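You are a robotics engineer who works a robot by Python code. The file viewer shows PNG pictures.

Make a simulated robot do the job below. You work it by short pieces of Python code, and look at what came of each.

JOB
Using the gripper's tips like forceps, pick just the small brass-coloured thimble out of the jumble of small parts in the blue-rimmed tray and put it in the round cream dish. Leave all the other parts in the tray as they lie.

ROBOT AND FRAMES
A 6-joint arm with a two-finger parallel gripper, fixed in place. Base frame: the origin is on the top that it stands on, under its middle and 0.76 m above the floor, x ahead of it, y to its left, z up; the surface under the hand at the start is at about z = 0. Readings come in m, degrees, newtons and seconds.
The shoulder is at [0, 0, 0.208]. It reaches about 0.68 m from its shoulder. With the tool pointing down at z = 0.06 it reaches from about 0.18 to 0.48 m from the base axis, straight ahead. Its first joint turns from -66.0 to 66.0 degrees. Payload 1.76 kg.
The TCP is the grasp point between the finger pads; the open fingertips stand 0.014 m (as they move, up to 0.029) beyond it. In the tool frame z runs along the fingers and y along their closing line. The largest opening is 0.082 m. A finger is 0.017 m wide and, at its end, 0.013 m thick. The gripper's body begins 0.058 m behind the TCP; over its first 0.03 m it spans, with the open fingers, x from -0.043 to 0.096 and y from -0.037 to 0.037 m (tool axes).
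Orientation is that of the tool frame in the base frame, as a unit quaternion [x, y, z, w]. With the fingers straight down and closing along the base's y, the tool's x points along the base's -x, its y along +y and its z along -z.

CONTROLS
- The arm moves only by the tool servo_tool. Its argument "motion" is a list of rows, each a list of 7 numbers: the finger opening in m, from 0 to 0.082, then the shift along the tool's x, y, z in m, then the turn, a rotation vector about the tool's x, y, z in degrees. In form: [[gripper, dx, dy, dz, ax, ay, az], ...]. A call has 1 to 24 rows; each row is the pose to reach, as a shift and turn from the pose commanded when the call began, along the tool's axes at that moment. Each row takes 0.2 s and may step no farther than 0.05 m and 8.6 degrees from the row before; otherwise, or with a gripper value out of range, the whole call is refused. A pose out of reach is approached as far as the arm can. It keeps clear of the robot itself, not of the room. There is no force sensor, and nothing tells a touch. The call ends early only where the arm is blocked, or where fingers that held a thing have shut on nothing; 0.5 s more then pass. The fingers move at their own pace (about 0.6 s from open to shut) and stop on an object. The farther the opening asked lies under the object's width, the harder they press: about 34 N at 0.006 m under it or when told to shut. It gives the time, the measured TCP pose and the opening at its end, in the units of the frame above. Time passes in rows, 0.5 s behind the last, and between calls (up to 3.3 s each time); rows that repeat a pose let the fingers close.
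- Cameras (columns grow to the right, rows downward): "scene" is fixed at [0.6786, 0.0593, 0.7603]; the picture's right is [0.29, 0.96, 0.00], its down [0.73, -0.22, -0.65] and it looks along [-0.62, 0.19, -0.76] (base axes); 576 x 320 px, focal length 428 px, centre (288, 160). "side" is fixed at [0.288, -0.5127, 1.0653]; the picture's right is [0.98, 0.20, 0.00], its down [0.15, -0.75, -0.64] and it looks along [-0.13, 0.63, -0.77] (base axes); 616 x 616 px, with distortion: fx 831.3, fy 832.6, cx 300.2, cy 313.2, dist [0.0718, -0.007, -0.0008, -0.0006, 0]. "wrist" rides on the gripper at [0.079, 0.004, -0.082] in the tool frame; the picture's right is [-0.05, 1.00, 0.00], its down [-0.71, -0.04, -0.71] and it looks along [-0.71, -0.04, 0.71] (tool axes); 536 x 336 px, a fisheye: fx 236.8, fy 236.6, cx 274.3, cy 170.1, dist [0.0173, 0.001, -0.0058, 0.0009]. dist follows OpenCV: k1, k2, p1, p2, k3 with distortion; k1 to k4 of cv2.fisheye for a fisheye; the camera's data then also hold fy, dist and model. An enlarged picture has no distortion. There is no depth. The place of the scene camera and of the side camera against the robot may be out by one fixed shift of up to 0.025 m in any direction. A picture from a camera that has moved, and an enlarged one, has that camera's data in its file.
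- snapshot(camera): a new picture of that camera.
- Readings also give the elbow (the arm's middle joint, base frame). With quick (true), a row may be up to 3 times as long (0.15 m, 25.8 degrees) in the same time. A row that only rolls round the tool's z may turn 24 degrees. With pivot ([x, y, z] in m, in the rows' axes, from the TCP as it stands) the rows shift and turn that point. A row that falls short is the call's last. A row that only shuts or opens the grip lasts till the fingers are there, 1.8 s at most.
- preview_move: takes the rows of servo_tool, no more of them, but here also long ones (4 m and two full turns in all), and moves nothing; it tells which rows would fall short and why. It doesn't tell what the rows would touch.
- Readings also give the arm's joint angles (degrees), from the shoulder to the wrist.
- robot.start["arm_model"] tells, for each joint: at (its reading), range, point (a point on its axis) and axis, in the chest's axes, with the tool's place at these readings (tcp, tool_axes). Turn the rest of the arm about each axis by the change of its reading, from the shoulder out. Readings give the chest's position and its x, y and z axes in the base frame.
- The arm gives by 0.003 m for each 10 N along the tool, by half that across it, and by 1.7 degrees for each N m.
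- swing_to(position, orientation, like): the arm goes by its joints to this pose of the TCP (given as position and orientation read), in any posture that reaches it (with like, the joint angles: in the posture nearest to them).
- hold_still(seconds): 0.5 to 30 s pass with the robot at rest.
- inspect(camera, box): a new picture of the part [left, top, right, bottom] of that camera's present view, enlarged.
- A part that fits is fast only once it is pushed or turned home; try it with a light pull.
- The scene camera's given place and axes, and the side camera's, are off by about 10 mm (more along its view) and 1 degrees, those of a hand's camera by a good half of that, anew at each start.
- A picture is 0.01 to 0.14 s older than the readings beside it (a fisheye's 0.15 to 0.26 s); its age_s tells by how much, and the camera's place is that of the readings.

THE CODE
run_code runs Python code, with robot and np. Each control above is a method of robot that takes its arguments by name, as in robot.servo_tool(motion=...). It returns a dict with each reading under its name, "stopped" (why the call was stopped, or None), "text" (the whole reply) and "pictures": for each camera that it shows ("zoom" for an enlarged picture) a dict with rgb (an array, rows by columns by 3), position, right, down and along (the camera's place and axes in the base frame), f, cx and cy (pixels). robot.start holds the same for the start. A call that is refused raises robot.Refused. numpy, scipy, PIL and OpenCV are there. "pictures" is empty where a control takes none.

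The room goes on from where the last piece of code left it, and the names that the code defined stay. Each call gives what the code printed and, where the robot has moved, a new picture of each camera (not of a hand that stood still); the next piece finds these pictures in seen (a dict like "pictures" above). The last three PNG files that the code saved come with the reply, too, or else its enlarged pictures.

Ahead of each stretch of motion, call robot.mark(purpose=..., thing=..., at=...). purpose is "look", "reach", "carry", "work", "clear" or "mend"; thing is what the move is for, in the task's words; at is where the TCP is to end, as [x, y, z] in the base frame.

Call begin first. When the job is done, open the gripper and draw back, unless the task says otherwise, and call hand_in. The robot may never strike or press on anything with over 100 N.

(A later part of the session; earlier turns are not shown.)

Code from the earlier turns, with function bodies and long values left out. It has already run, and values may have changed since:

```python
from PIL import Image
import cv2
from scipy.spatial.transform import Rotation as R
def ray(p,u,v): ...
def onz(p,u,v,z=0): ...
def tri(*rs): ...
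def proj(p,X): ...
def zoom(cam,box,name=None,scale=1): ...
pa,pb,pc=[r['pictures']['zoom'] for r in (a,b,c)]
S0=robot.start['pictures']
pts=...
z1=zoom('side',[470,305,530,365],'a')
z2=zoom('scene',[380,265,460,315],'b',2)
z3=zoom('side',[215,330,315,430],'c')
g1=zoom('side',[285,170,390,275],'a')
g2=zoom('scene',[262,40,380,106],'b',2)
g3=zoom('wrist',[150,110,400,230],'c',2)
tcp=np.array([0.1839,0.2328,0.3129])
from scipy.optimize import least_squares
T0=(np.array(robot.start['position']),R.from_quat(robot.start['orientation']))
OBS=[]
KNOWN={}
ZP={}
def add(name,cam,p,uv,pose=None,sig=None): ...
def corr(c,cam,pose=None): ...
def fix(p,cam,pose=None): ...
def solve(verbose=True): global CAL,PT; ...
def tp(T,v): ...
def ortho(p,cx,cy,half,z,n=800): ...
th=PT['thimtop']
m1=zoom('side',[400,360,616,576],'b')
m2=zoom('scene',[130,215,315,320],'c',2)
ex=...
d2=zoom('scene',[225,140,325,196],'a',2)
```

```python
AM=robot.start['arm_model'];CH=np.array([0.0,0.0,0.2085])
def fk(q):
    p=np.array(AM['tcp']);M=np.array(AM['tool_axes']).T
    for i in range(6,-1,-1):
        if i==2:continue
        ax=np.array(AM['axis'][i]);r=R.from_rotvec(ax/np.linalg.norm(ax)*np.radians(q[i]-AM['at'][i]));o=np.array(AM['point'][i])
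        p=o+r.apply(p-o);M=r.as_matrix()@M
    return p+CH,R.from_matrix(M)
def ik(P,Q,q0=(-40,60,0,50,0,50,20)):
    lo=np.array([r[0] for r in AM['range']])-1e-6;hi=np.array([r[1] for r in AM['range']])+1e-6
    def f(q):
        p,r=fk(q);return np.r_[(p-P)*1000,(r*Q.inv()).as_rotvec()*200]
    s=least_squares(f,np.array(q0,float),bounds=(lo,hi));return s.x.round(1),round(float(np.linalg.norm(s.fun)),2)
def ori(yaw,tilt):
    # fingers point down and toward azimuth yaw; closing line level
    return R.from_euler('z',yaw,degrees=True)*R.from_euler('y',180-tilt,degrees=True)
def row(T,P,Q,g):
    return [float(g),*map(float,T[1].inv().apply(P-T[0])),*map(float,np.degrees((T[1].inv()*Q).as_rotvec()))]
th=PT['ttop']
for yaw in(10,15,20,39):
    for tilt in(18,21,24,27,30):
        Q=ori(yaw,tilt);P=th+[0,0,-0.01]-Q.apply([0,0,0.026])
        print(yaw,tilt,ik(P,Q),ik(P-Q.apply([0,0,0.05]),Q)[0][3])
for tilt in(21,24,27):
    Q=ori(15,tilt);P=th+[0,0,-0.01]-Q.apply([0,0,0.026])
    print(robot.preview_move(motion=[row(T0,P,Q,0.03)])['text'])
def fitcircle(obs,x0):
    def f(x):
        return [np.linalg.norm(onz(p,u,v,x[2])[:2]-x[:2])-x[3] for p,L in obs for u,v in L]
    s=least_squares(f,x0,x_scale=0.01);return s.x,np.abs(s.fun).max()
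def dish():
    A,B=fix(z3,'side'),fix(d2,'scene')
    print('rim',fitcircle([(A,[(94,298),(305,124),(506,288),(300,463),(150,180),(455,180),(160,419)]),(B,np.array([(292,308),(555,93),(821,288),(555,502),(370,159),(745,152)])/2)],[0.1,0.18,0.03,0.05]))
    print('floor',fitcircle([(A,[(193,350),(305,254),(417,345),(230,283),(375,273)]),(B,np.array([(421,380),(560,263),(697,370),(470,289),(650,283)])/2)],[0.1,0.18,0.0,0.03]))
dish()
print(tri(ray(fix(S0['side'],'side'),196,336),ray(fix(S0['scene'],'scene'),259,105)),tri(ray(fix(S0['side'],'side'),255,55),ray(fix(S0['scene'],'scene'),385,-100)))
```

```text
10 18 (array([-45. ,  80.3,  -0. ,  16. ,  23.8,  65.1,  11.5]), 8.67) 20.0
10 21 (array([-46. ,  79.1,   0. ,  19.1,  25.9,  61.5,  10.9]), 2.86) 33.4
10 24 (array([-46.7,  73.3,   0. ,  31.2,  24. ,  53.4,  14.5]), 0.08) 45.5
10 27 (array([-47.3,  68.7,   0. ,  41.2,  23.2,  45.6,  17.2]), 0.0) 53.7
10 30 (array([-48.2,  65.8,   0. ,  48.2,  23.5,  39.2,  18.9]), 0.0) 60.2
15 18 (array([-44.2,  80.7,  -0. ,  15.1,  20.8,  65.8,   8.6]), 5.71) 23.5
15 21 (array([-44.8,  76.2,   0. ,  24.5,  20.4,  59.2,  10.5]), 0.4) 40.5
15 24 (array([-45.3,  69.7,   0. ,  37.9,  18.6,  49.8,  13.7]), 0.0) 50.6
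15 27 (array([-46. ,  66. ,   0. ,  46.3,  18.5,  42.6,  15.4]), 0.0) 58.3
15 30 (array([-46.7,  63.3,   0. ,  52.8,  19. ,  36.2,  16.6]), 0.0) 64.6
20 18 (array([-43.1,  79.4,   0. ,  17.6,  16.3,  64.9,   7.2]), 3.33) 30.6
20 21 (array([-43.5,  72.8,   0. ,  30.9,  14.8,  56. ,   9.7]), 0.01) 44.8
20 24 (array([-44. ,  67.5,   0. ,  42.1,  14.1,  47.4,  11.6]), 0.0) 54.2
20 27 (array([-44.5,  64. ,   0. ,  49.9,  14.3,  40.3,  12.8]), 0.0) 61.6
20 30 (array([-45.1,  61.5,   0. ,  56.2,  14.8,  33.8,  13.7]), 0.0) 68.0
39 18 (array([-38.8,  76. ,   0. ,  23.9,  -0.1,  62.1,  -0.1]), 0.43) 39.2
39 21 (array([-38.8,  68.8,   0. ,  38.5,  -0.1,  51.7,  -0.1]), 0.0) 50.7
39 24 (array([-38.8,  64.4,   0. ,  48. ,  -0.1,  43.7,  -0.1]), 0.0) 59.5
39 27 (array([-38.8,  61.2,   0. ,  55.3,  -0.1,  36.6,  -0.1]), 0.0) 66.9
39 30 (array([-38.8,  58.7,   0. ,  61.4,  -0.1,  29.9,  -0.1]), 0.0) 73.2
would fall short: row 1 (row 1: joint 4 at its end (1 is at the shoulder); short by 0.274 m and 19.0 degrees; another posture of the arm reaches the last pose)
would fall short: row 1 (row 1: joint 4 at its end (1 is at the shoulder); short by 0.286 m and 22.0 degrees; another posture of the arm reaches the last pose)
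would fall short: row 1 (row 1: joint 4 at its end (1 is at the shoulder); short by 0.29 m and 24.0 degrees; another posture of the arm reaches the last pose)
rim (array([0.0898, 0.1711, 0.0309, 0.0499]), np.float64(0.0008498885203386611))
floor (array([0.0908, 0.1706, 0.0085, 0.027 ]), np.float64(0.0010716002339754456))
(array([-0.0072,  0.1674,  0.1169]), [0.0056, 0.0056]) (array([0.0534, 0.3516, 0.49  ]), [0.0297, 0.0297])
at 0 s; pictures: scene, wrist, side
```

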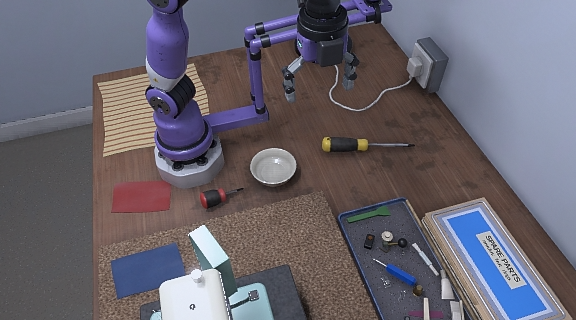

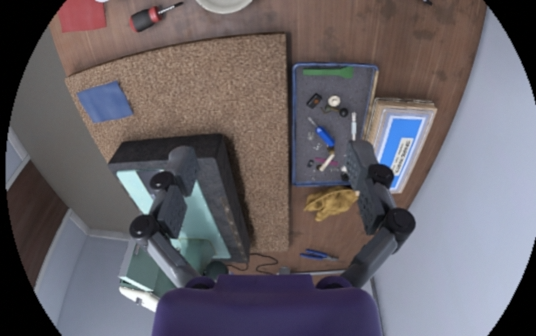

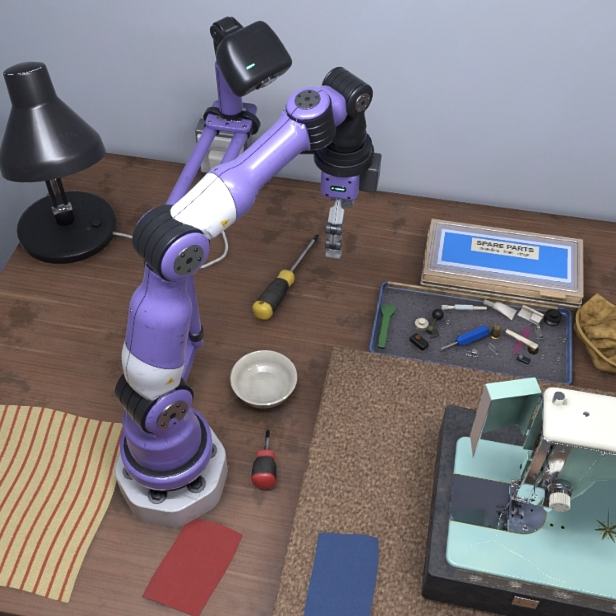

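```python
from scipy.spatial.transform import Slerp
def line(T,P,Q,g0,g1,n,ease=True):
    sl=Slerp([0,1],R.concatenate([T[1],Q]));rows=[]
    for i in range(1,n+1):
        s=i/n
        if ease:s=0.5-0.5*np.cos(np.pi*s)
        s=min(1,s)
        rows.append(row(T,T[0]+(P-T[0])*s,sl(s),g0+(g1-g0)*s))
    return rows
Q=ori(15,25);P=th+[0,0,-0.01]-Q.apply([0,0,0.026])
rows=line(T0,P,Q,0.08,0.03,16)
print(robot.preview_move(motion=rows))
for r_ in rows:print(np.round(r_,3),ik(tp(T0,r_[1:4]),T0[1]*R.from_rotvec(r_[4:],degrees=True)))
```

```text
{'stopped': None, 'text': 'would fall short: row 6, 7, 8, 9, 10, 11, 12, 13, 14, 15, 16 (row 6: joint 4 at its end (1 is at the shoulder); short by 0.022 m and 2.0 degrees; another posture of the arm reaches the last pose)', 'would fall short': 'row 6, 7, 8, 9, 10, 11, 12, 13, 14, 15, 16 (row 6: joint 4 at its end (1 is at the shoulder); short by 0.022 m and 2.0 degrees; another posture of the arm reaches the last pose)', 'pictures': {}}
[ 0.08  -0.002  0.001  0.003 -0.033 -0.238 -0.142] (array([-51.4,   8.4,   0. ,  70.7,  -1.7, 100.8,  53. ]), 0.0)
[ 0.078 -0.009  0.004  0.011 -0.129 -0.942 -0.561] (array([-50.5,   9.1,   0. ,  71.6,  -5.4,  98.6,  55.2]), 0.0)
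[ 0.076 -0.02   0.009  0.023 -0.286 -2.086 -1.241] (array([-48.3,  10.8,   0. ,  72.4, -15.7,  95.4,  62.7]), 0.23)
[ 0.073 -0.034  0.016  0.041 -0.498 -3.626 -2.157] (array([-43.8,  16.2,   0. ,  69. , -43.9,  92.9,  85.4]), 1.58)
[ 0.069 -0.052  0.024  0.062 -0.755 -5.501 -3.274] (array([-55.2,  17.8,   0. ,  72.4,  41.3,  84.1,  10.7]), 1.68)
[ 0.065 -0.072  0.034  0.085 -1.049 -7.642 -4.547] (array([-52.6,  20.1,   0. ,  74.8,  27. ,  78.1,  21.3]), 0.0)
[ 0.06  -0.093  0.044  0.111 -1.368 -9.964 -5.929] (array([-51. ,  24.2,   0. ,  75.3,  21.6,  71.7,  24. ]), 0.0)
[  0.055  -0.116   0.054   0.138  -1.7   -12.379  -7.366] (array([-49.7,  29.3,   0. ,  74.1,  19.2,  65.5,  24. ]), 0.0)
[  0.05   -0.139   0.065   0.165  -2.031 -14.794  -8.803] (array([-48.7,  35.1,   0. ,  71.7,  18.1,  59.9,  23.1]), 0.0)
[  0.045  -0.16    0.075   0.191  -2.35  -17.116 -10.185] (array([-47.9,  41.3,   0. ,  68. ,  17.6,  55.2,  21.8]), 0.0)
[  0.041  -0.18    0.085   0.215  -2.644 -19.256 -11.458] (array([-47.1,  47.6,   0. ,  63.2,  17.4,  51.5,  20.2]), 0.0)
[  0.037  -0.198   0.093   0.236  -2.901 -21.132 -12.574] (array([-46.5,  53.7,   0. ,  57.7,  17.5,  49. ,  18.6]), 0.0)
[  0.034  -0.212   0.1     0.254  -3.113 -22.671 -13.49 ] (array([-46.1,  59.3,   0. ,  51.9,  17.7,  47.6,  17. ]), 0.0)
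[  0.032  -0.223   0.105   0.266  -3.27  -23.815 -14.171] (array([-45.8,  63.9,   0. ,  46.6,  18. ,  47.1,  15.7]), 0.0)
[  0.03   -0.23    0.108   0.274  -3.366 -24.519 -14.59 ] (array([-45.6,  67.1,   0. ,  42.6,  18.3,  47.2,  14.7]), 0.0)
[  0.03   -0.232   0.109   0.277  -3.399 -24.757 -14.732] (array([-45.5,  68.3,   0. ,  41. ,  18.4,  47.3,  14.3]), 0.0)
at 0 s; pictures: scene, wrist, side
```

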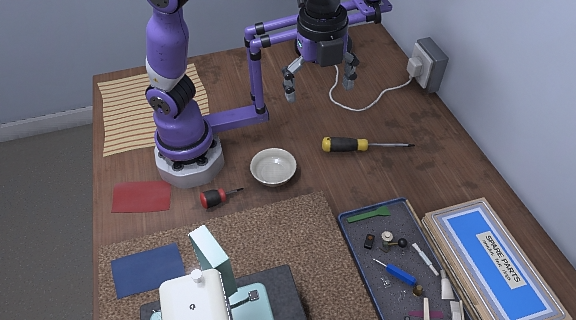

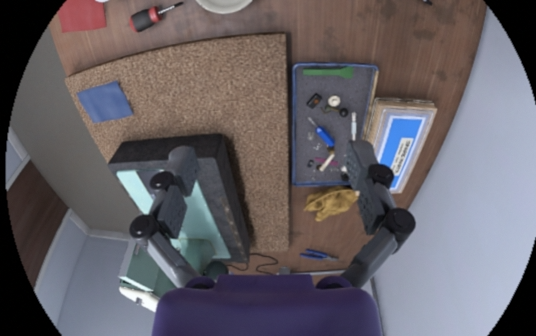

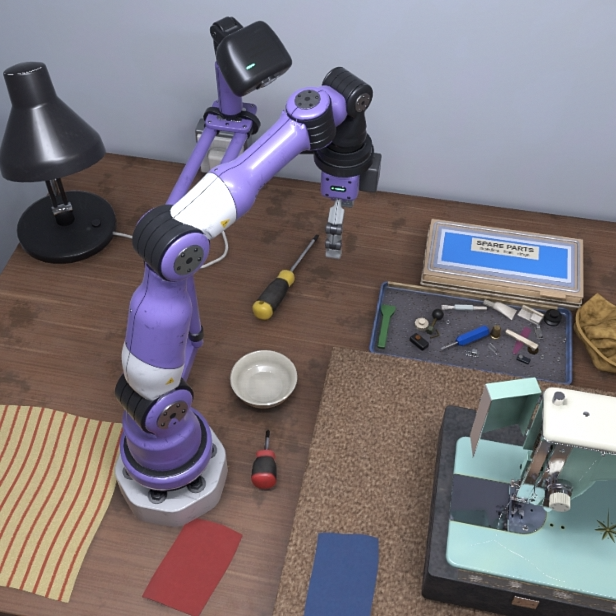

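```python
Qg=ori(15,25);Pg=th+[0,0,-0.010]-Qg.apply([0,0,0.026])
Ph=Pg-Qg.apply([0,0,0.03])+[0,0,0.02]
q0=np.array(AM['at']);q1=ik(Ph,Qg)[0];print(Ph,q1)
def sm(s):s=np.clip(s,0,1);return 0.5-0.5*np.cos(np.pi*s)
rows=[];n=14
e0=T0[0]-fk(q0)[0]
for i in range(1,n+1):
    s=sm(i/n);q=q0+(q1-q0)*s
    j5=q1[4]*np.clip((s-0.4)/0.6,0,1)**1.3
    q[6]+=(q[4]-j5)*0.8;q[0]+=(q[4]-j5)*0.3;q[4]=j5
    p,r_=fk(q);p=p+e0*(1-s)
    if i==n:p,r_=Ph,Qg
    rows.append(row(T0,p,r_,0.0817+(0.028-0.0817)*sm(i/10)));print(p,q.round(1))
print(robot.preview_move(motion=rows)['text'])
rows_in=rows
for yaw in(62,100,120,135,150,170):
    for tilt in (10,18,25):
        Q=ori(yaw,tilt);P=np.array([0.091,0.17,0.02])-Q.apply([0,0,0.026])
        print(yaw,tilt,ik(P,Q,(-55,0,0,120,0,50,-40)),'cam corner',P+Q.apply([0.096,0,-0.058]))
```

```text
[0.4042 0.3379 0.0834] [-46.5  58.9   0.   47.8  20.1  49.9  13.4]
[0.1865 0.2357 0.3108] [-51.5   8.7   0.   70.1   0.  100.8  51.3]
[0.1955 0.2433 0.3044] [-51.1  10.6   0.   69.2   0.   98.9  50.5]
[0.21   0.2551 0.2936] [-50.4  13.7   0.   67.9   0.   95.8  49.2]
[0.2292 0.2697 0.2784] [-49.5  17.7   0.   66.1   0.   91.8  47.4]
[0.2522 0.2856 0.259 ] [-48.5  22.5   0.   64.    0.   86.9  45.3]
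[0.2775 0.3013 0.2359] [-47.3  27.9   0.   61.6   0.   81.4  43. ]
[0.3027 0.3161 0.2102] [-46.6  33.5   0.   59.1   2.   75.7  39. ]
[0.3271 0.328  0.183 ] [-46.4  39.2   0.   56.6   5.2  69.9  33.9]
[0.3496 0.3357 0.1563] [-46.3  44.5   0.   54.2   8.8  64.5  28.7]
[0.3689 0.3395 0.1318] [-46.3  49.3   0.   52.   12.3  59.6  23.8]
[0.3844 0.3403 0.1112] [-46.3  53.4   0.   50.3  15.5  55.5  19.5]
[0.3954 0.3394 0.0958] [-46.4  56.4   0.   48.9  18.   52.5  16.2]
[0.402  0.3382 0.0863] [-46.5  58.3   0.   48.1  19.6  50.5  14.1]
[0.4042 0.3379 0.0834] [-46.5  58.9   0.   47.8  20.1  49.9  13.4]
every row is in reach
62 10 (array([-61.8,   0.5,   0. , 147. ,  -0.1,  26.4,  -0.2]), 19.85) cam corner [0.0398 0.0736 0.0861]
62 18 (array([-61.7,   0.4,   0. , 147. ,  -0.1,  23. ,  -0.3]), 41.9) cam corner [0.036  0.0665 0.0702]
62 25 (array([-61.5,   0.7,   0. , 147. ,  -0.3,  19.5,  -0.4]), 61.16) cam corner [0.0335 0.0618 0.0556]
100 10 (array([-51.2,   1.3,   0. , 147. ,  -8.3,  27.4, -44.8]), 12.82) cam corner [0.1099 0.0625 0.0861]
100 18 (array([-40.3,   3.2,   0. , 147. , -16.7,  25.1, -52.7]), 26.95) cam corner [0.1114 0.0545 0.0702]
100 25 (array([-29. ,   7. ,   0. , 147. , -25. ,  23.2, -61.9]), 36.69) cam corner [0.1123 0.0494 0.0556]
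120 10 (array([-48.1,   1.9,   0. , 147. , -10.8,  28.5, -66.6]), 4.83) cam corner [0.1456 0.0755 0.0861]
120 18 (array([-36.1,   4.6,   0. , 147. , -19.9,  27.3, -74.9]), 11.43) cam corner [0.1496 0.0685 0.0702]
120 25 (array([-25.6,   8.7,   0. , 147. , -27.6,  26.5, -83. ]), 14.19) cam corner [0.1523 0.0639 0.0556]
135 10 (array([-47.2,   2.8,   0. , 146.2, -11.6,  30.1, -81.9]), 0.0) cam corner [0.1682 0.0928 0.0861]
135 18 (array([-35.6,   5.5,   0. , 146.5, -20.5,  29.4, -89.5]), 0.0) cam corner [0.1739 0.0871 0.0702]
135 25 (array([-26.3,   9.7,   0. , 145.8, -27.5,  29.9, -95.9]), 0.0) cam corner [0.1776 0.0834 0.0556]
150 10 (array([-47.5,   4.8,   0. , 143.7, -11.7,  33.1, -96.3]), 0.0) cam corner [0.1855 0.1154 0.0861]
150 18 (array([ -37.1,    8.8,    0. ,  142. ,  -20.3,   34.7, -102.1]), 0.0) cam corner [0.1925 0.1114 0.0702]
150 25 (array([ -29.3,   13.6,    0. ,  139.7,  -27. ,   36.8, -106.2]), 0.0) cam corner [0.1971 0.1087 0.0556]
170 10 (array([ -49.1,    7.3,    0. ,  140.4,  -10.8,   37. , -114.8]), 0.0) cam corner [0.1985 0.1511 0.0861]
170 18 (array([ -40.8,   12.5,    0. ,  136.3,  -18.6,   41.2, -118.1]), 0.0) cam corner [0.2065 0.1496 0.0702]
170 25 (array([ -34.8,   18. ,    0. ,  132.2,  -25. ,   45.2, -119.6]), 0.0) cam corner [0.2116 0.1487 0.0556]
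at 0 s; pictures: scene, wrist, side
```

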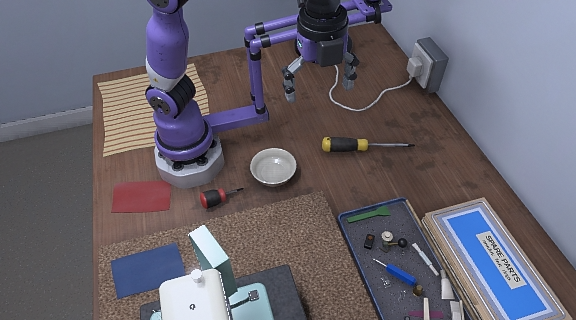

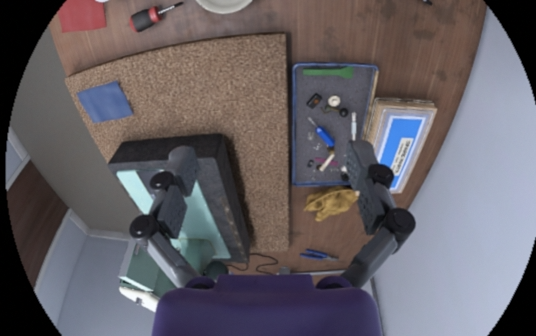

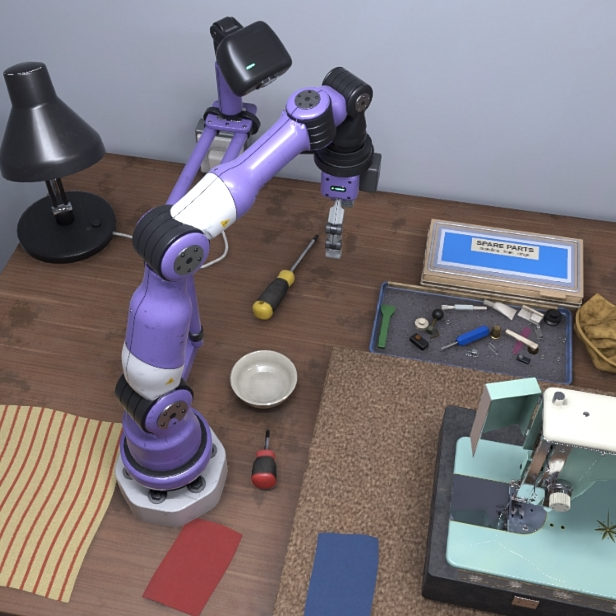

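```python
robot.mark(purpose='reach',thing='small brass-coloured thimble',at=[float(x) for x in Pg])
r1=robot.servo_tool(motion=rows_in);print(r1['text'])
def pose(r):return (np.array(r['position']),R.from_quat(r['orientation']))
T1=pose(r1);CMD=(Ph,Qg)
print(T1[0]-Ph,np.degrees((T1[1]*Qg.inv()).as_rotvec()))
def look(T,X,hs=(50,45,55)):
    u,v=proj(fix(S0['side'],'side'),X);h=hs[0];A=zoom('side',[u-h,v-h,u+h,v+h],'a',2)
    u,v=proj(fix(S0['scene'],'scene'),X);h=hs[1];v=min(v,320-h*0.7);B=zoom('scene',[u-h,v-h*0.7,u+h,v+h*0.7],'b',2)
    W=robot.snapshot(camera='wrist')['pictures']['wrist']
    u,v=proj(fix(W,'wrist',T),X);h=hs[2];C=zoom('wrist',[u-h,max(0,v-h),u+h,v+h],'c',2)
    return A,B,C
A1,B1,C1=look(T1,th+[-0.005,0,0.018],(50,50,70))
```

```text
t: 3.2
position: [0.4059, 0.3373, 0.0831]
orientation: [-0.126, 0.968, 0.029, 0.213]
grip_width: 0.0294
joint angles: [-46.2, 59.6, 0.0, 46.3, 20.1, 50.8, 13.2]
elbow: [0.1446, 0.1535, 0.3005]
joints allow a turn about the tool's z of: [160.0, -180.0]
chest position: [0.0006, 0.0002, 0.2089]
chest axes: [[1.0, 0.0, 0.0], [0.0, 1.0, 0.0], [0.0, 0.0, 1.0]]
[ 0.0017 -0.0006 -0.0003] [ 0.095   0.1932 -0.1362]
at 3 s; pictures: scene, wrist, side, a.png, b.png, c.png
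```

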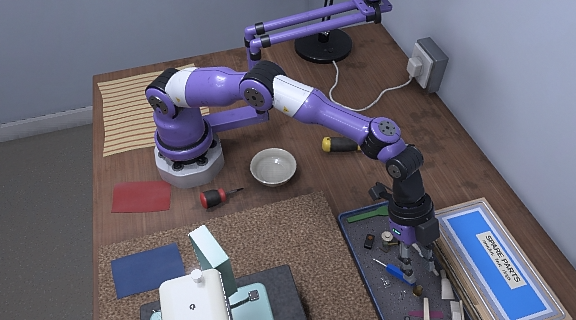

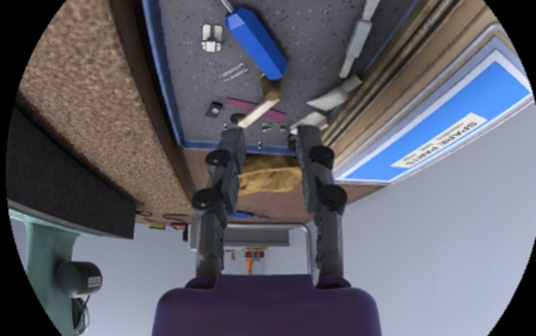

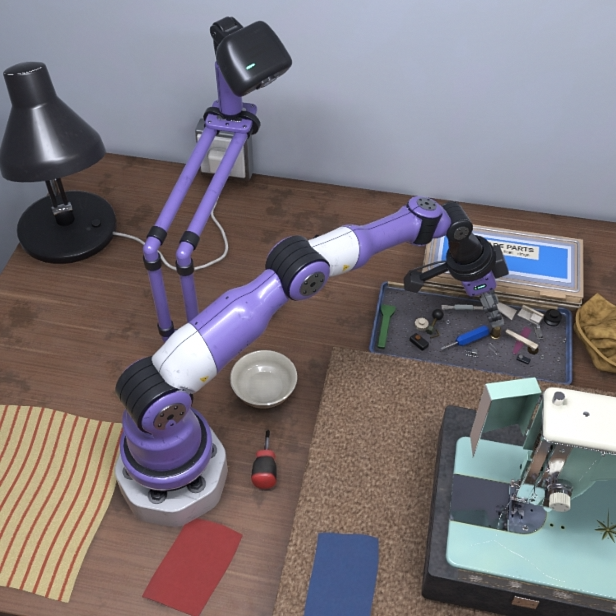

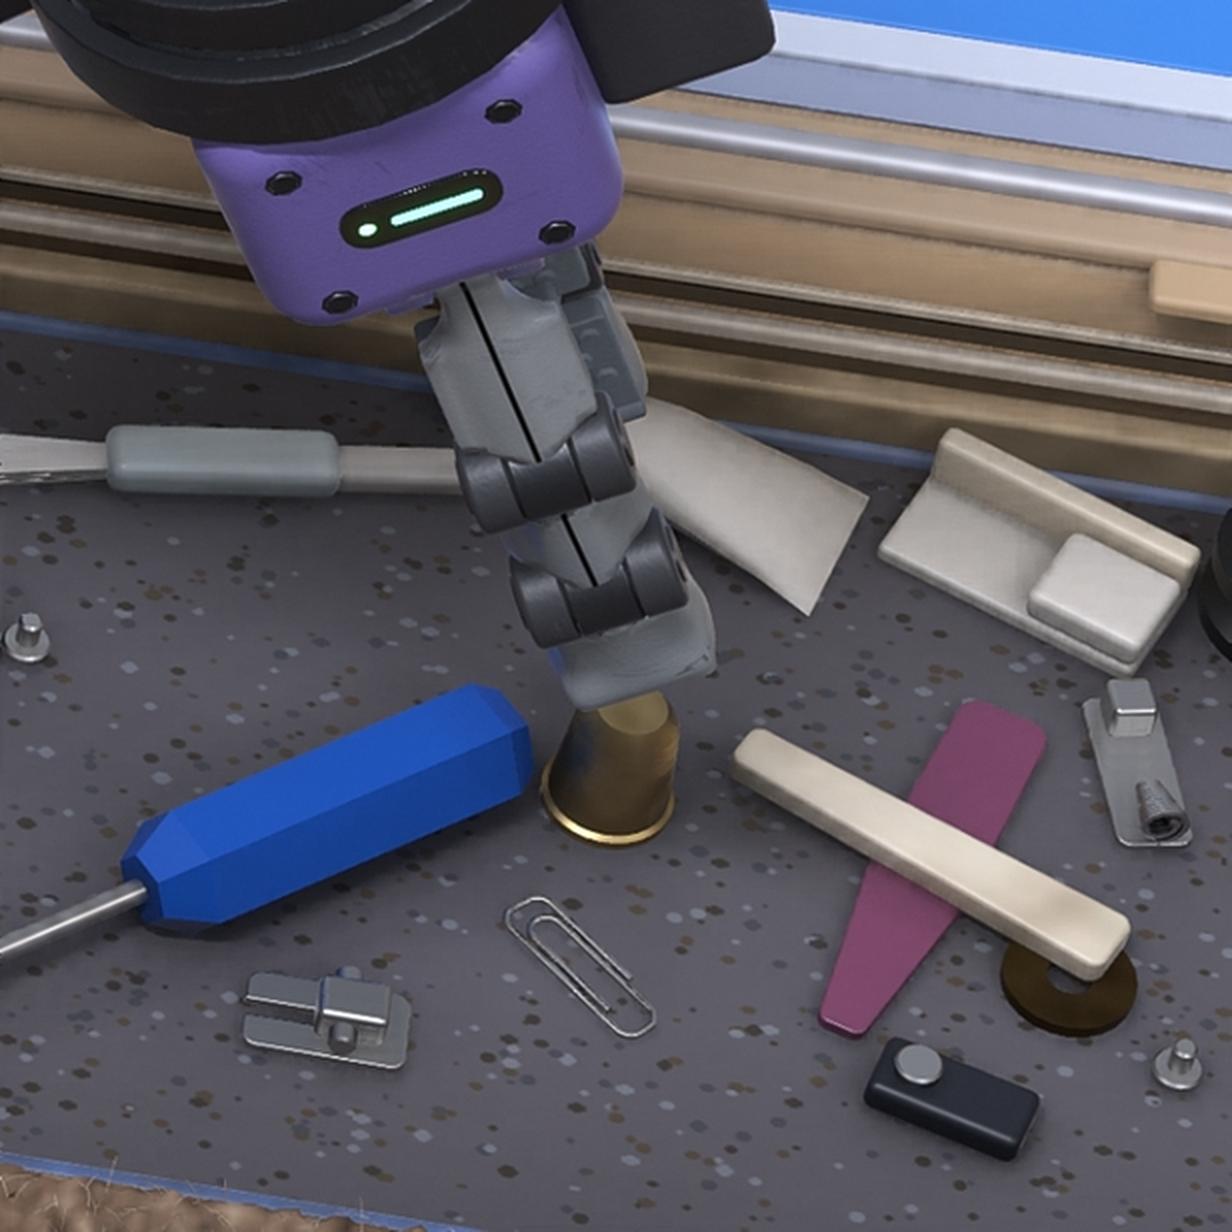

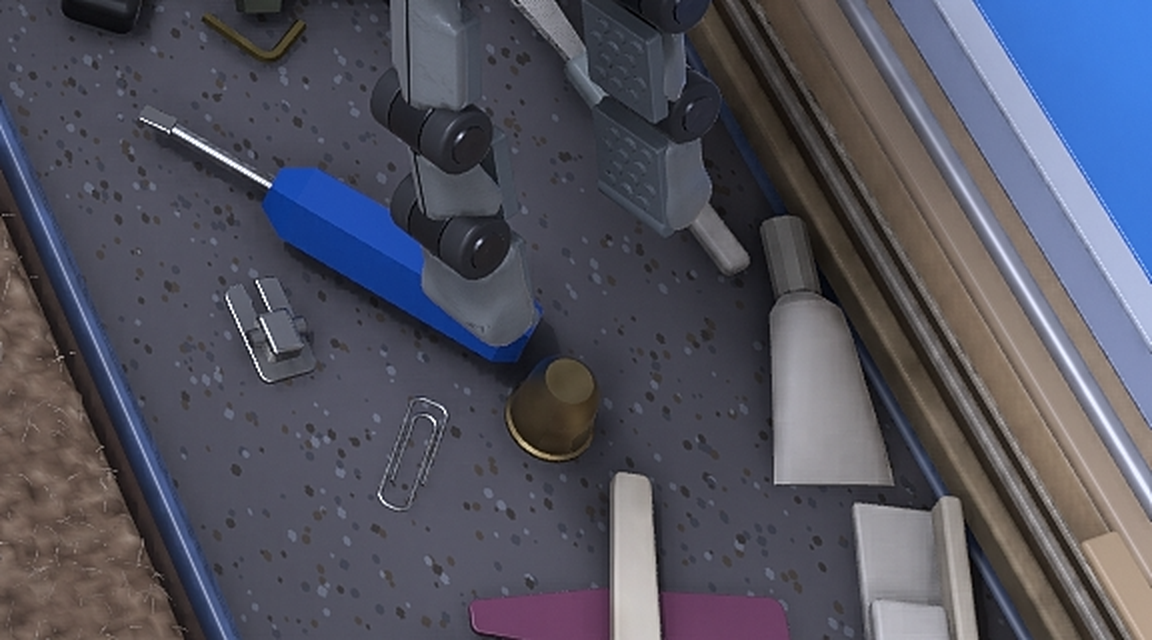

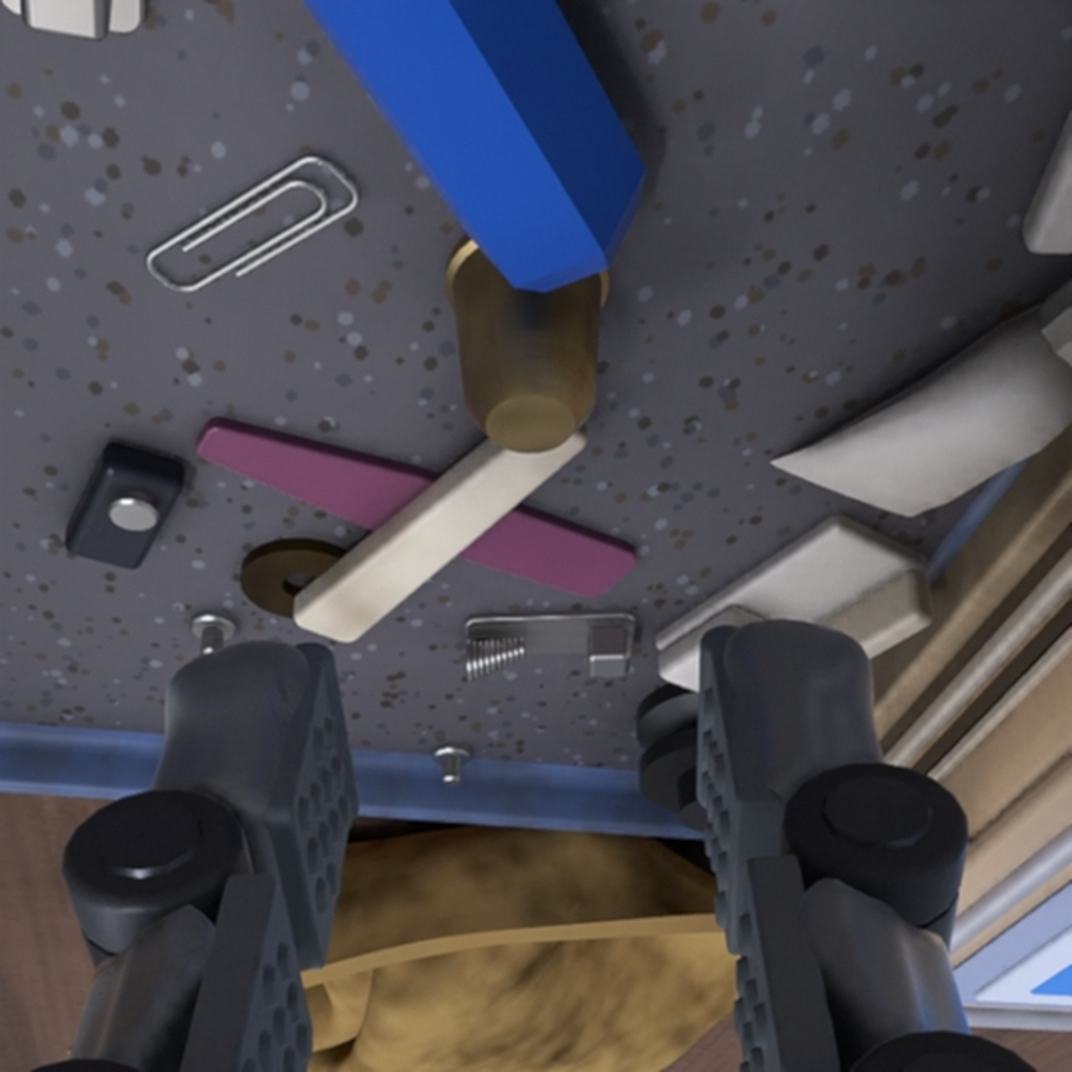

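```python
ZP.pop('clip',None)
h=lambda *a:np.array(a)/2-0.25
for k,uv in {'ttop':(530,422),'tube':(772,462),'tube2':(912,516),'button':(133,513),'ci':(184,249),'co':(236,274),'h_far':(604,253),'e_mid':(543,292)}.items():add(k,'wrist',C1,h(*uv),T1,0.002 if k not in('h_far','e_mid') else 0.004)
for k,uv in {'tube':(809,615),'tube2':(868,497),'button':(918,1063),'ci':(611,1011),'co':(632,980),'f1-11':(644,415)}.items():add(k,'side',A1,h(*uv),sig=0.0003)
for k,uv in {'tube':(775,484),'tube2':(894,485),'ttop':(569,380),'f1-11':(665,236),'f111':(598,186),'f1-1-1':(536,318)}.items():add(k,'scene',B1,h(*uv),sig=0.0004)
for k,uv in {'f1-11':(697,780),'f111':(703,630),'f1-1-1':(358,803),'f11-1':(330,648)}.items():add(k,'wrist',C1,h(*uv),T1,0.003)
class Aniso:
    __array_ufunc__=None
    def __init__(s,Q,sg):s.M=np.diag(1/np.array(sg))@Q.as_matrix().T
    def __rtruediv__(s,v):return s.M@v
for sx in(-1,1):
    for sy in(-1,1):KNOWN[f'f1{sx}{sy}']=(tp(T1,[sx*0.008,sy*0.0147,0.027]),Aniso(T1[1],[0.001,0.001,0.002]))
solve()
for k in('f1-11','f111','f1-1-1','f11-1','ttop'):print(k,T1[1].inv().apply(PT[k]-T1[0])*1000)
Z=R.from_euler('z',15,degrees=True)
for k in list(ex)+['ci']:print(k,Z.inv().apply(PT[k]-PT['ttop'])*1000)
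dish()
```

```text
cost 19.668681618530695 cal [[-0.0083 -0.0095 -0.0123]
 [-0.0057 -0.0049 -0.0017]
 [-0.0197 -0.003   0.0057]
 [ 0.0033  0.0022 -0.0018]
 [-0.0081 -0.0038 -0.0009]
 [ 0.0035  0.0023 -0.001 ]
 [-0.0015  0.009   0.0007]]
ball [0.3333 0.3605 0.0101] [0.0009 0.0012 0.0018] [0.1, 0.2, 0.3]
blue [ 0.2919 -0.0473  0.032 ] [0.0022 0.0022 0.0033] [0.1, 0.3, 0.1]
blue2 [ 0.2162 -0.054   0.0292] [0.0021 0.0022 0.003 ] [0.3, 0.5, 0.5]
button [0.467  0.3041 0.007 ] [0.0008 0.0006 0.0008] [0.4, 0.4, 0.1, 0.4, 0.1]
ci [0.4294 0.3095 0.0009] [0.0008 0.0006 0.0009] [0.1, 0.1]
clip [0.4252 0.316  0.0007] [0.0009 0.0011 0.0017] [0.1, 0.1, 0.2]
co [0.4317 0.3147 0.0011] [0.0008 0.0006 0.0009] [0.0, 0.1]
door1 [0.3784 0.0189 0.3115] [0.0017 0.0013 0.0021] [0.3, 0.3]
door2 [0.4295 0.0381 0.3117] [0.0018 0.0014 0.0023] [0.3, 0.3]
door3 [0.3854 0.0003 0.3108] [0.0018 0.0013 0.0022] [0.5, 0.5]
e_far [0.4115 0.3475 0.0152] [0.0007 0.0008 0.0012] [1.3, 1.1]
e_mid [0.4151 0.3433 0.0138] [0.0007 0.0006 0.001 ] [0.1, 0.1, 0.3]
e_near [0.4168 0.3404 0.0096] [0.0008 0.0008 0.0013] [1.6, 1.3]
f0-1-1 [0.1917 0.1911 0.2982] [0.0006 0.0005 0.0007] [0.5, 0.3]
f0-11 [0.1919 0.2741 0.2982] [0.0006 0.0005 0.0006] [1.0, 0.2, 0.6]
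f01-1 [0.1765 0.1916 0.2995] [0.0007 0.0006 0.0008] [0.3]
f011 [0.1767 0.2736 0.3   ] [0.0006 0.0005 0.0007] [0.4, 0.6]
f1-1-1 [0.4279 0.3272 0.0617] [0.0007 0.0005 0.0007] [1.3, 1.6]
f1-11 [0.4202 0.3572 0.0612] [0.0006 0.0005 0.0007] [0.5, 0.7, 0.4]
f11-1 [0.4136 0.324  0.055 ] [0.0012 0.0005 0.001 ] [0.1]
f111 [0.4054 0.3531 0.0552] [0.0006 0.0005 0.0007] [0.2, 0.5]
h_far [0.4073 0.3471 0.0158] [0.0007 0.0006 0.001 ] [0.6, 0.5, 0.3]
h_mid [0.4128 0.3407 0.0151] [0.0007 0.0008 0.0012] [0.2, 0.2]
h_near [0.4151 0.336  0.0088] [0.0008 0.0008 0.0013] [0.4, 0.3]
knob [0.4494 0.003  0.3342] [0.002  0.0015 0.0025] [0.2, 0.1]
mat1 [0.1803 0.2526 0.0202] [0.0017 0.0019 0.0035] [0.5, 0.3, 0.1]
mscrew [ 0.4783 -0.007   0.325 ] [0.0021 0.0016 0.0027] [0.1, 0.1]
pink end [0.4582 0.3117 0.0021] [0.001  0.0011 0.0018] [0.3, 0.3, 0.0]
red [ 0.1135 -0.0626  0.0005] [0.0022 0.0024 0.0017] [0.6, 0.5, 0.2]
screw [0.3509 0.3538 0.0031] [0.0009 0.0012 0.0018] [0.3, 0.2, 0.2]
sd tip [0.3461 0.2926 0.0088] [0.0009 0.0011 0.0016] [0.1, 0.2, 0.6]
st1 [0.4447 0.3553 0.0059] [0.0008 0.0008 0.0013] [0.6, 0.5]
st2 [0.442  0.3497 0.0056] [0.0008 0.0008 0.0013] [0.0, 0.0]
stick end [0.4443 0.3515 0.0069] [0.0009 0.0011 0.0018] [0.3, 0.3, 0.4]
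thimtop [0.4263 0.3448 0.0193] [0.0009 0.0011 0.0017] [0.6, 0.4, 0.4]
ttop [0.4268 0.3443 0.0194] [0.0007 0.0005 0.0008] [0.7, 0.4, 0.3, 0.7]
tube [0.4514 0.3799 0.001 ] [0.0008 0.0006 0.0009] [0.5, 0.3, 0.3, 0.2, 0.4]
tube2 [0.4583 0.4015 0.0013] [0.0008 0.0006 0.0009] [0.1, 0.4, 0.4, 0.5, 0.1]
f1-11 [-7.9699 15.4947 27.8825]
f111 [ 8.5133 15.3531 26.7993]
f1-1-1 [ -7.9843 -15.4152  27.2779]
f11-1 [  8.119  -14.8915  27.1712]
ttop [ 6.8138  1.2025 67.0974]
ttop [0. 0. 0.]
h_far [-18.1097   7.8452  -3.5153]
h_mid [-14.474    0.1797  -4.2065]
h_near [-13.434   -4.9592 -10.5654]
e_far [-13.9822   7.1     -4.1376]
e_mid [-11.5937   2.1132  -5.5245]
e_near [-10.6823  -1.1818  -9.789 ]
tube [ 33.0166  28.0741 -18.3225]
tube2 [ 45.2369  47.1705 -18.0626]
st1 [ 20.104    6.0098 -13.4662]
st2 [ 16.11     1.2665 -13.7889]
ci [ -6.5134 -34.2884 -18.4466]
rim (array([0.089 , 0.1706, 0.0298, 0.05  ]), np.float64(0.0004972783240965589))
floor (array([0.0899, 0.1701, 0.0071, 0.0271]), np.float64(0.0006662932253578488))
at 3 s; pictures: none, as the robot has not moved
```

```python
th=PT['ttop'].copy()
Pg=th+Z.apply([0.003,0,-0.011])-Qg.apply([0,0,0.0286])
Pc=CMD[0]+(Pg-T1[0])+[0.0004,0,0]
rows=line(CMD,Pc,Qg,0.028,0.028,7)
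print(Pg,Pc,robot.preview_move(motion=rows)['text'])
robot.mark(purpose='reach',thing='small brass-coloured thimble',at=[float(x) for x in Pg])
r2=robot.servo_tool(motion=rows);print(r2['text']);T2=pose(r2);CMD=(Pc,Qg)
print(T2[0]-Pg)
A2,B2,C2=look(T2,th+[0,0,-0.005],(45,40,60))
```

```text
[0.418  0.3419 0.0343] [0.4168 0.3425 0.0346] every row is in reach
t: 5.0
position: [0.4165, 0.3431, 0.0346]
orientation: [-0.126, 0.968, 0.03, 0.214]
grip_width: 0.0294
joint angles: [-45.6, 69.4, 0.0, 39.2, 18.6, 48.0, 14.4]
elbow: [0.159, 0.1597, 0.2653]
joints allow a turn about the tool's z of: [150.0, -180.0]
chest position: [0.0006, 0.0002, 0.2089]
chest axes: [[1.0, 0.0, 0.0], [0.0, 1.0, 0.0], [0.0, 0.0, 1.0]]
[-0.0015  0.0012  0.0003]
at 5 s; pictures: scene, wrist, side, a.png, b.png, c.png
```

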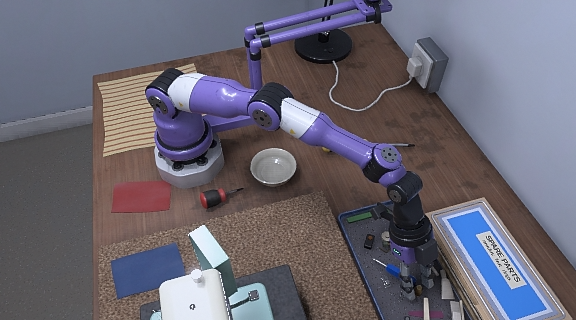

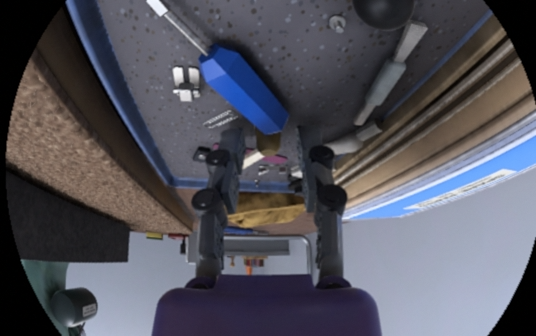

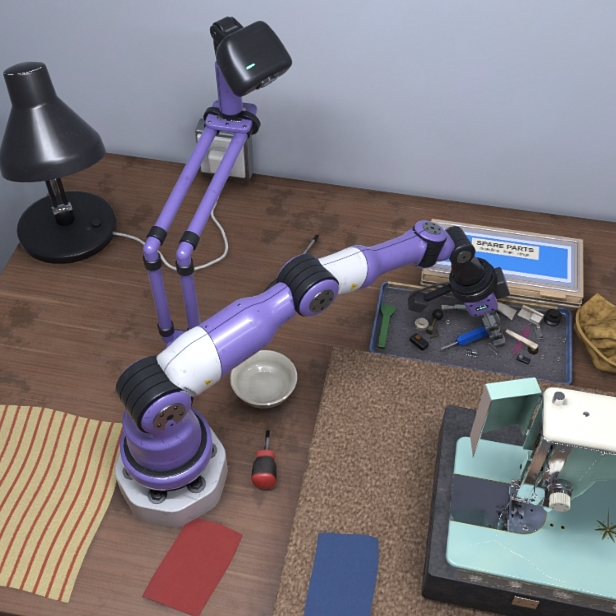

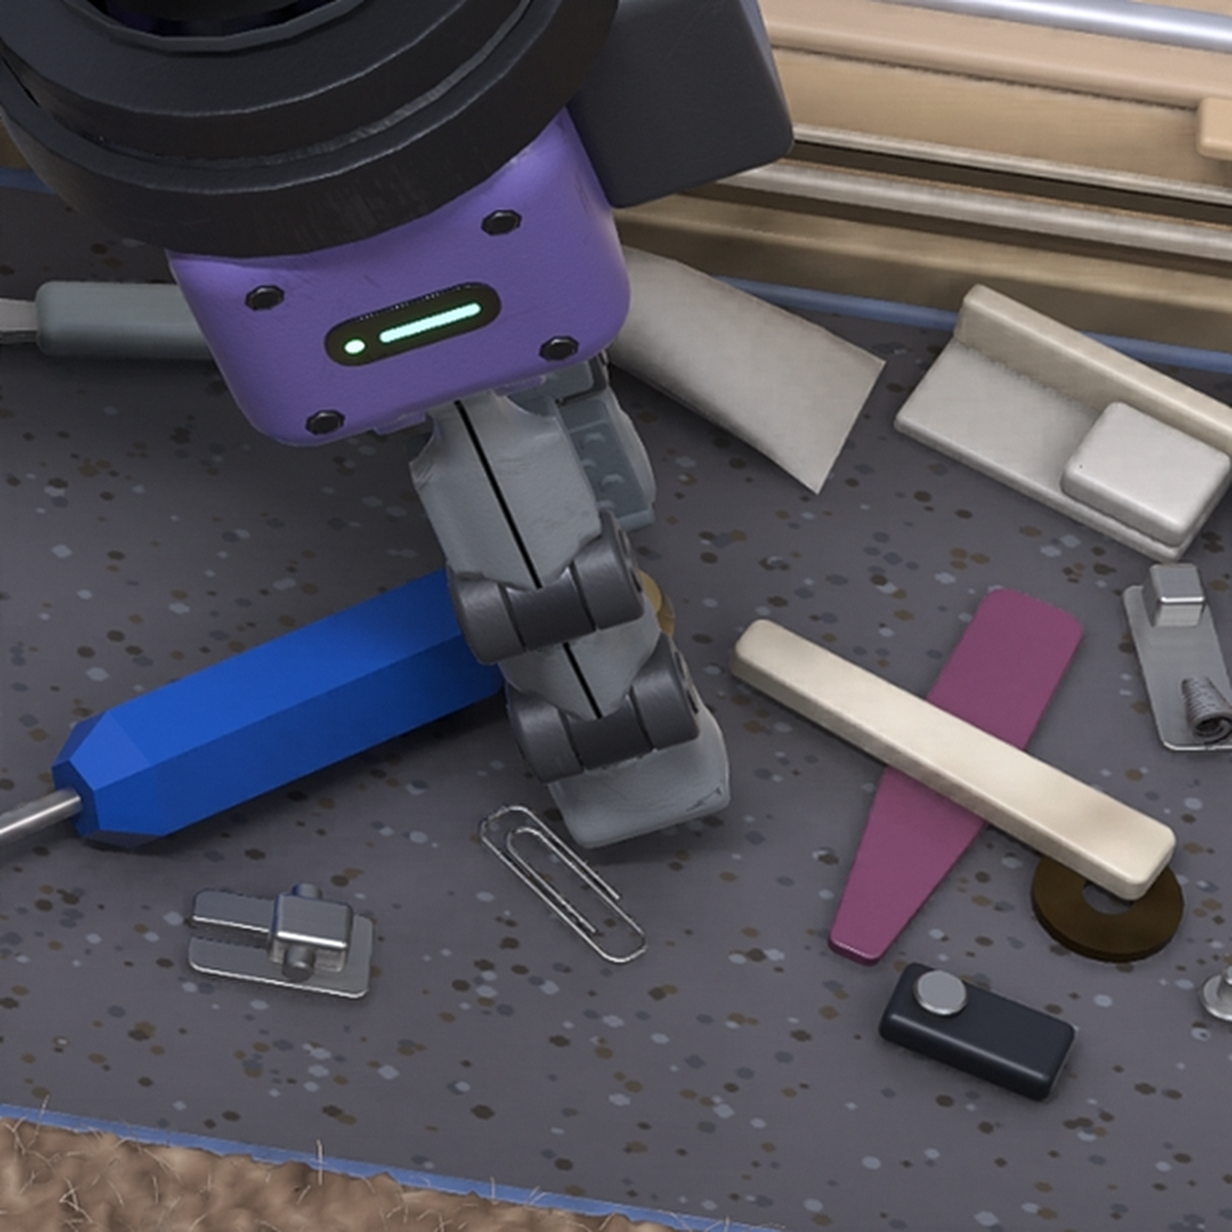

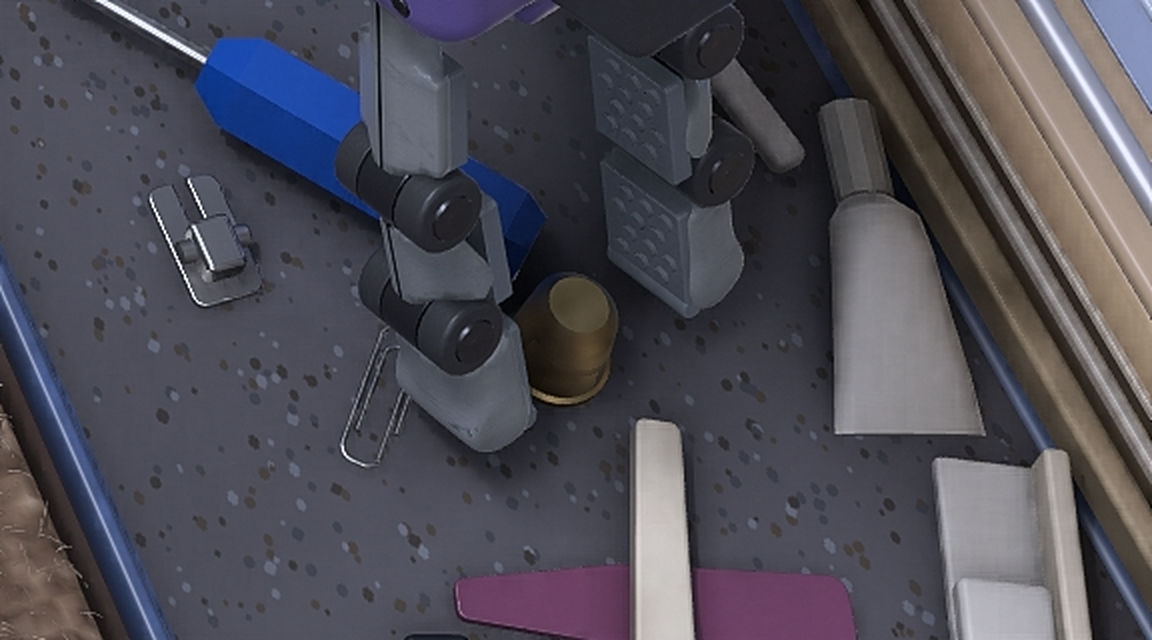

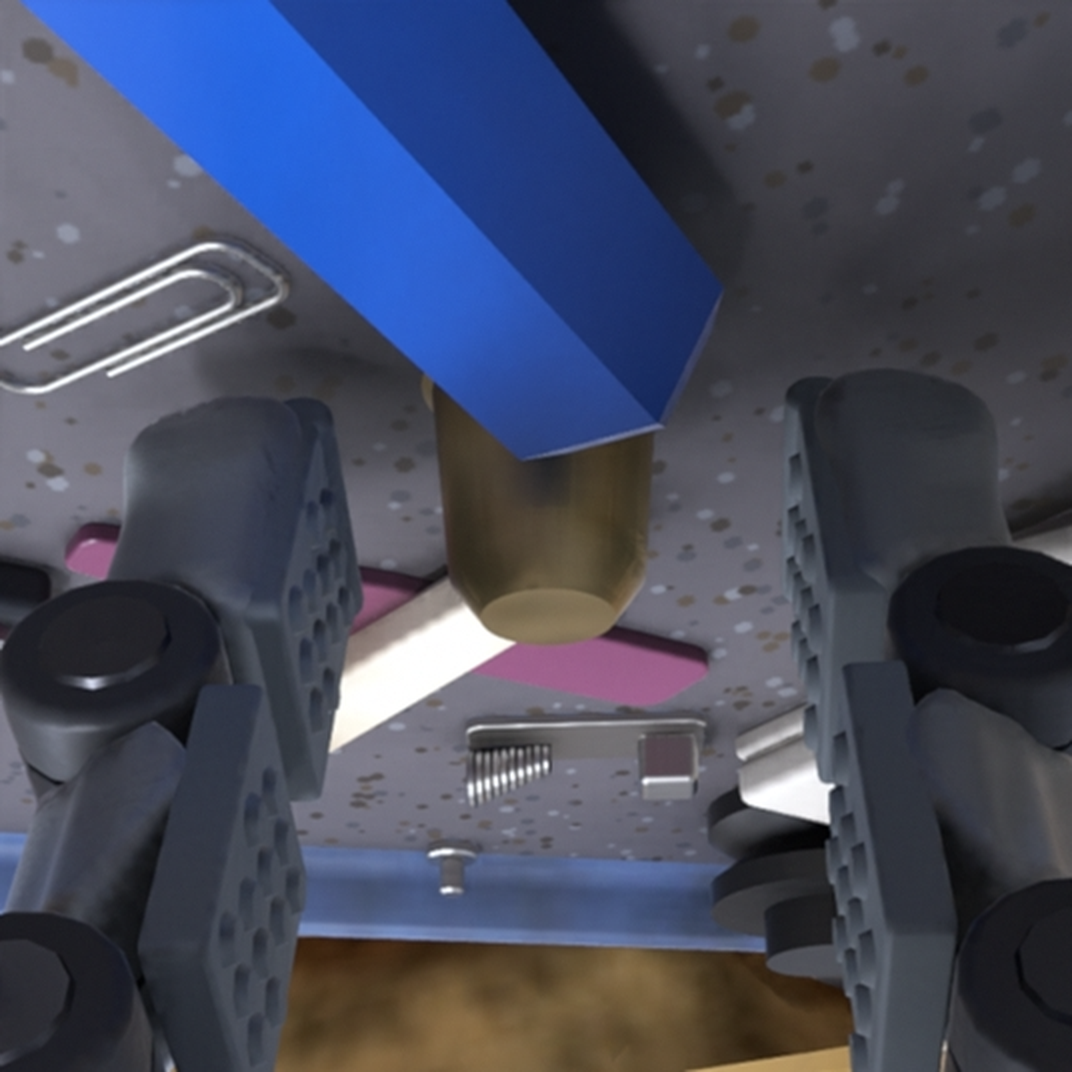

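```python
Pc=CMD[0]+(Pg-T2[0])
robot.mark(purpose='reach',thing='small brass-coloured thimble',at=[float(x) for x in Pg])
rows=[row(CMD,Pc,Qg,g) for g in(0.024,0.018,0.011,0.011,0.011)]
r3=robot.servo_tool(motion=rows);print(r3['text']);T3=pose(r3);CMD=(Pc,Qg)
if r3['stopped'] is None and 0.0125<r3['grip_width']<0.018:
    Pl=Pc+Z.apply([-0.004,0,0.045])
    rows=line(CMD,Pl,Qg,0.011,0.011,6)
    pv=robot.preview_move(motion=rows)['text'];print(pv)
    if pv.startswith('every'):
        robot.mark(purpose='carry',thing='small brass-coloured thimble',at=[float(x) for x in Pl])
        r4=robot.servo_tool(motion=rows);print(r4['text']);T4=pose(r4);CMD=(Pl,Qg)
        A4,B4,C4=look(T4,th+[0,0,0.02],(50,50,70))
else:
    A3,B3,C3=look(T3,th+[0,0,-0.005],(45,40,60))
```

```text
t: 6.2
position: [0.4176, 0.3413, 0.0337]
orientation: [-0.126, 0.968, 0.03, 0.214]
grip_width: 0.015
joint angles: [-45.3, 69.4, 0.0, 39.2, 18.3, 48.0, 14.3]
elbow: [0.1561, 0.1589, 0.2682]
joints allow a turn about the tool's z of: [150.0, -180.0]
chest position: [0.0006, 0.0002, 0.2089]
chest axes: [[1.0, 0.0, 0.0], [0.0, 1.0, 0.0], [0.0, 0.0, 1.0]]
every row is in reach
t: 7.8
position: [0.4147, 0.3391, 0.0781]
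orientation: [-0.126, 0.968, 0.03, 0.214]
grip_width: 0.015
joint angles: [-45.7, 63.2, 0.0, 40.7, 20.6, 52.5, 12.0]
elbow: [0.1547, 0.1563, 0.2891]
joints allow a turn about the tool's z of: [160.0, -180.0]
chest position: [0.0006, 0.0002, 0.2089]
chest axes: [[1.0, 0.0, 0.0], [0.0, 1.0, 0.0], [0.0, 0.0, 1.0]]
at 8 s; pictures: scene, wrist, side, a.png, b.png, c.png
```

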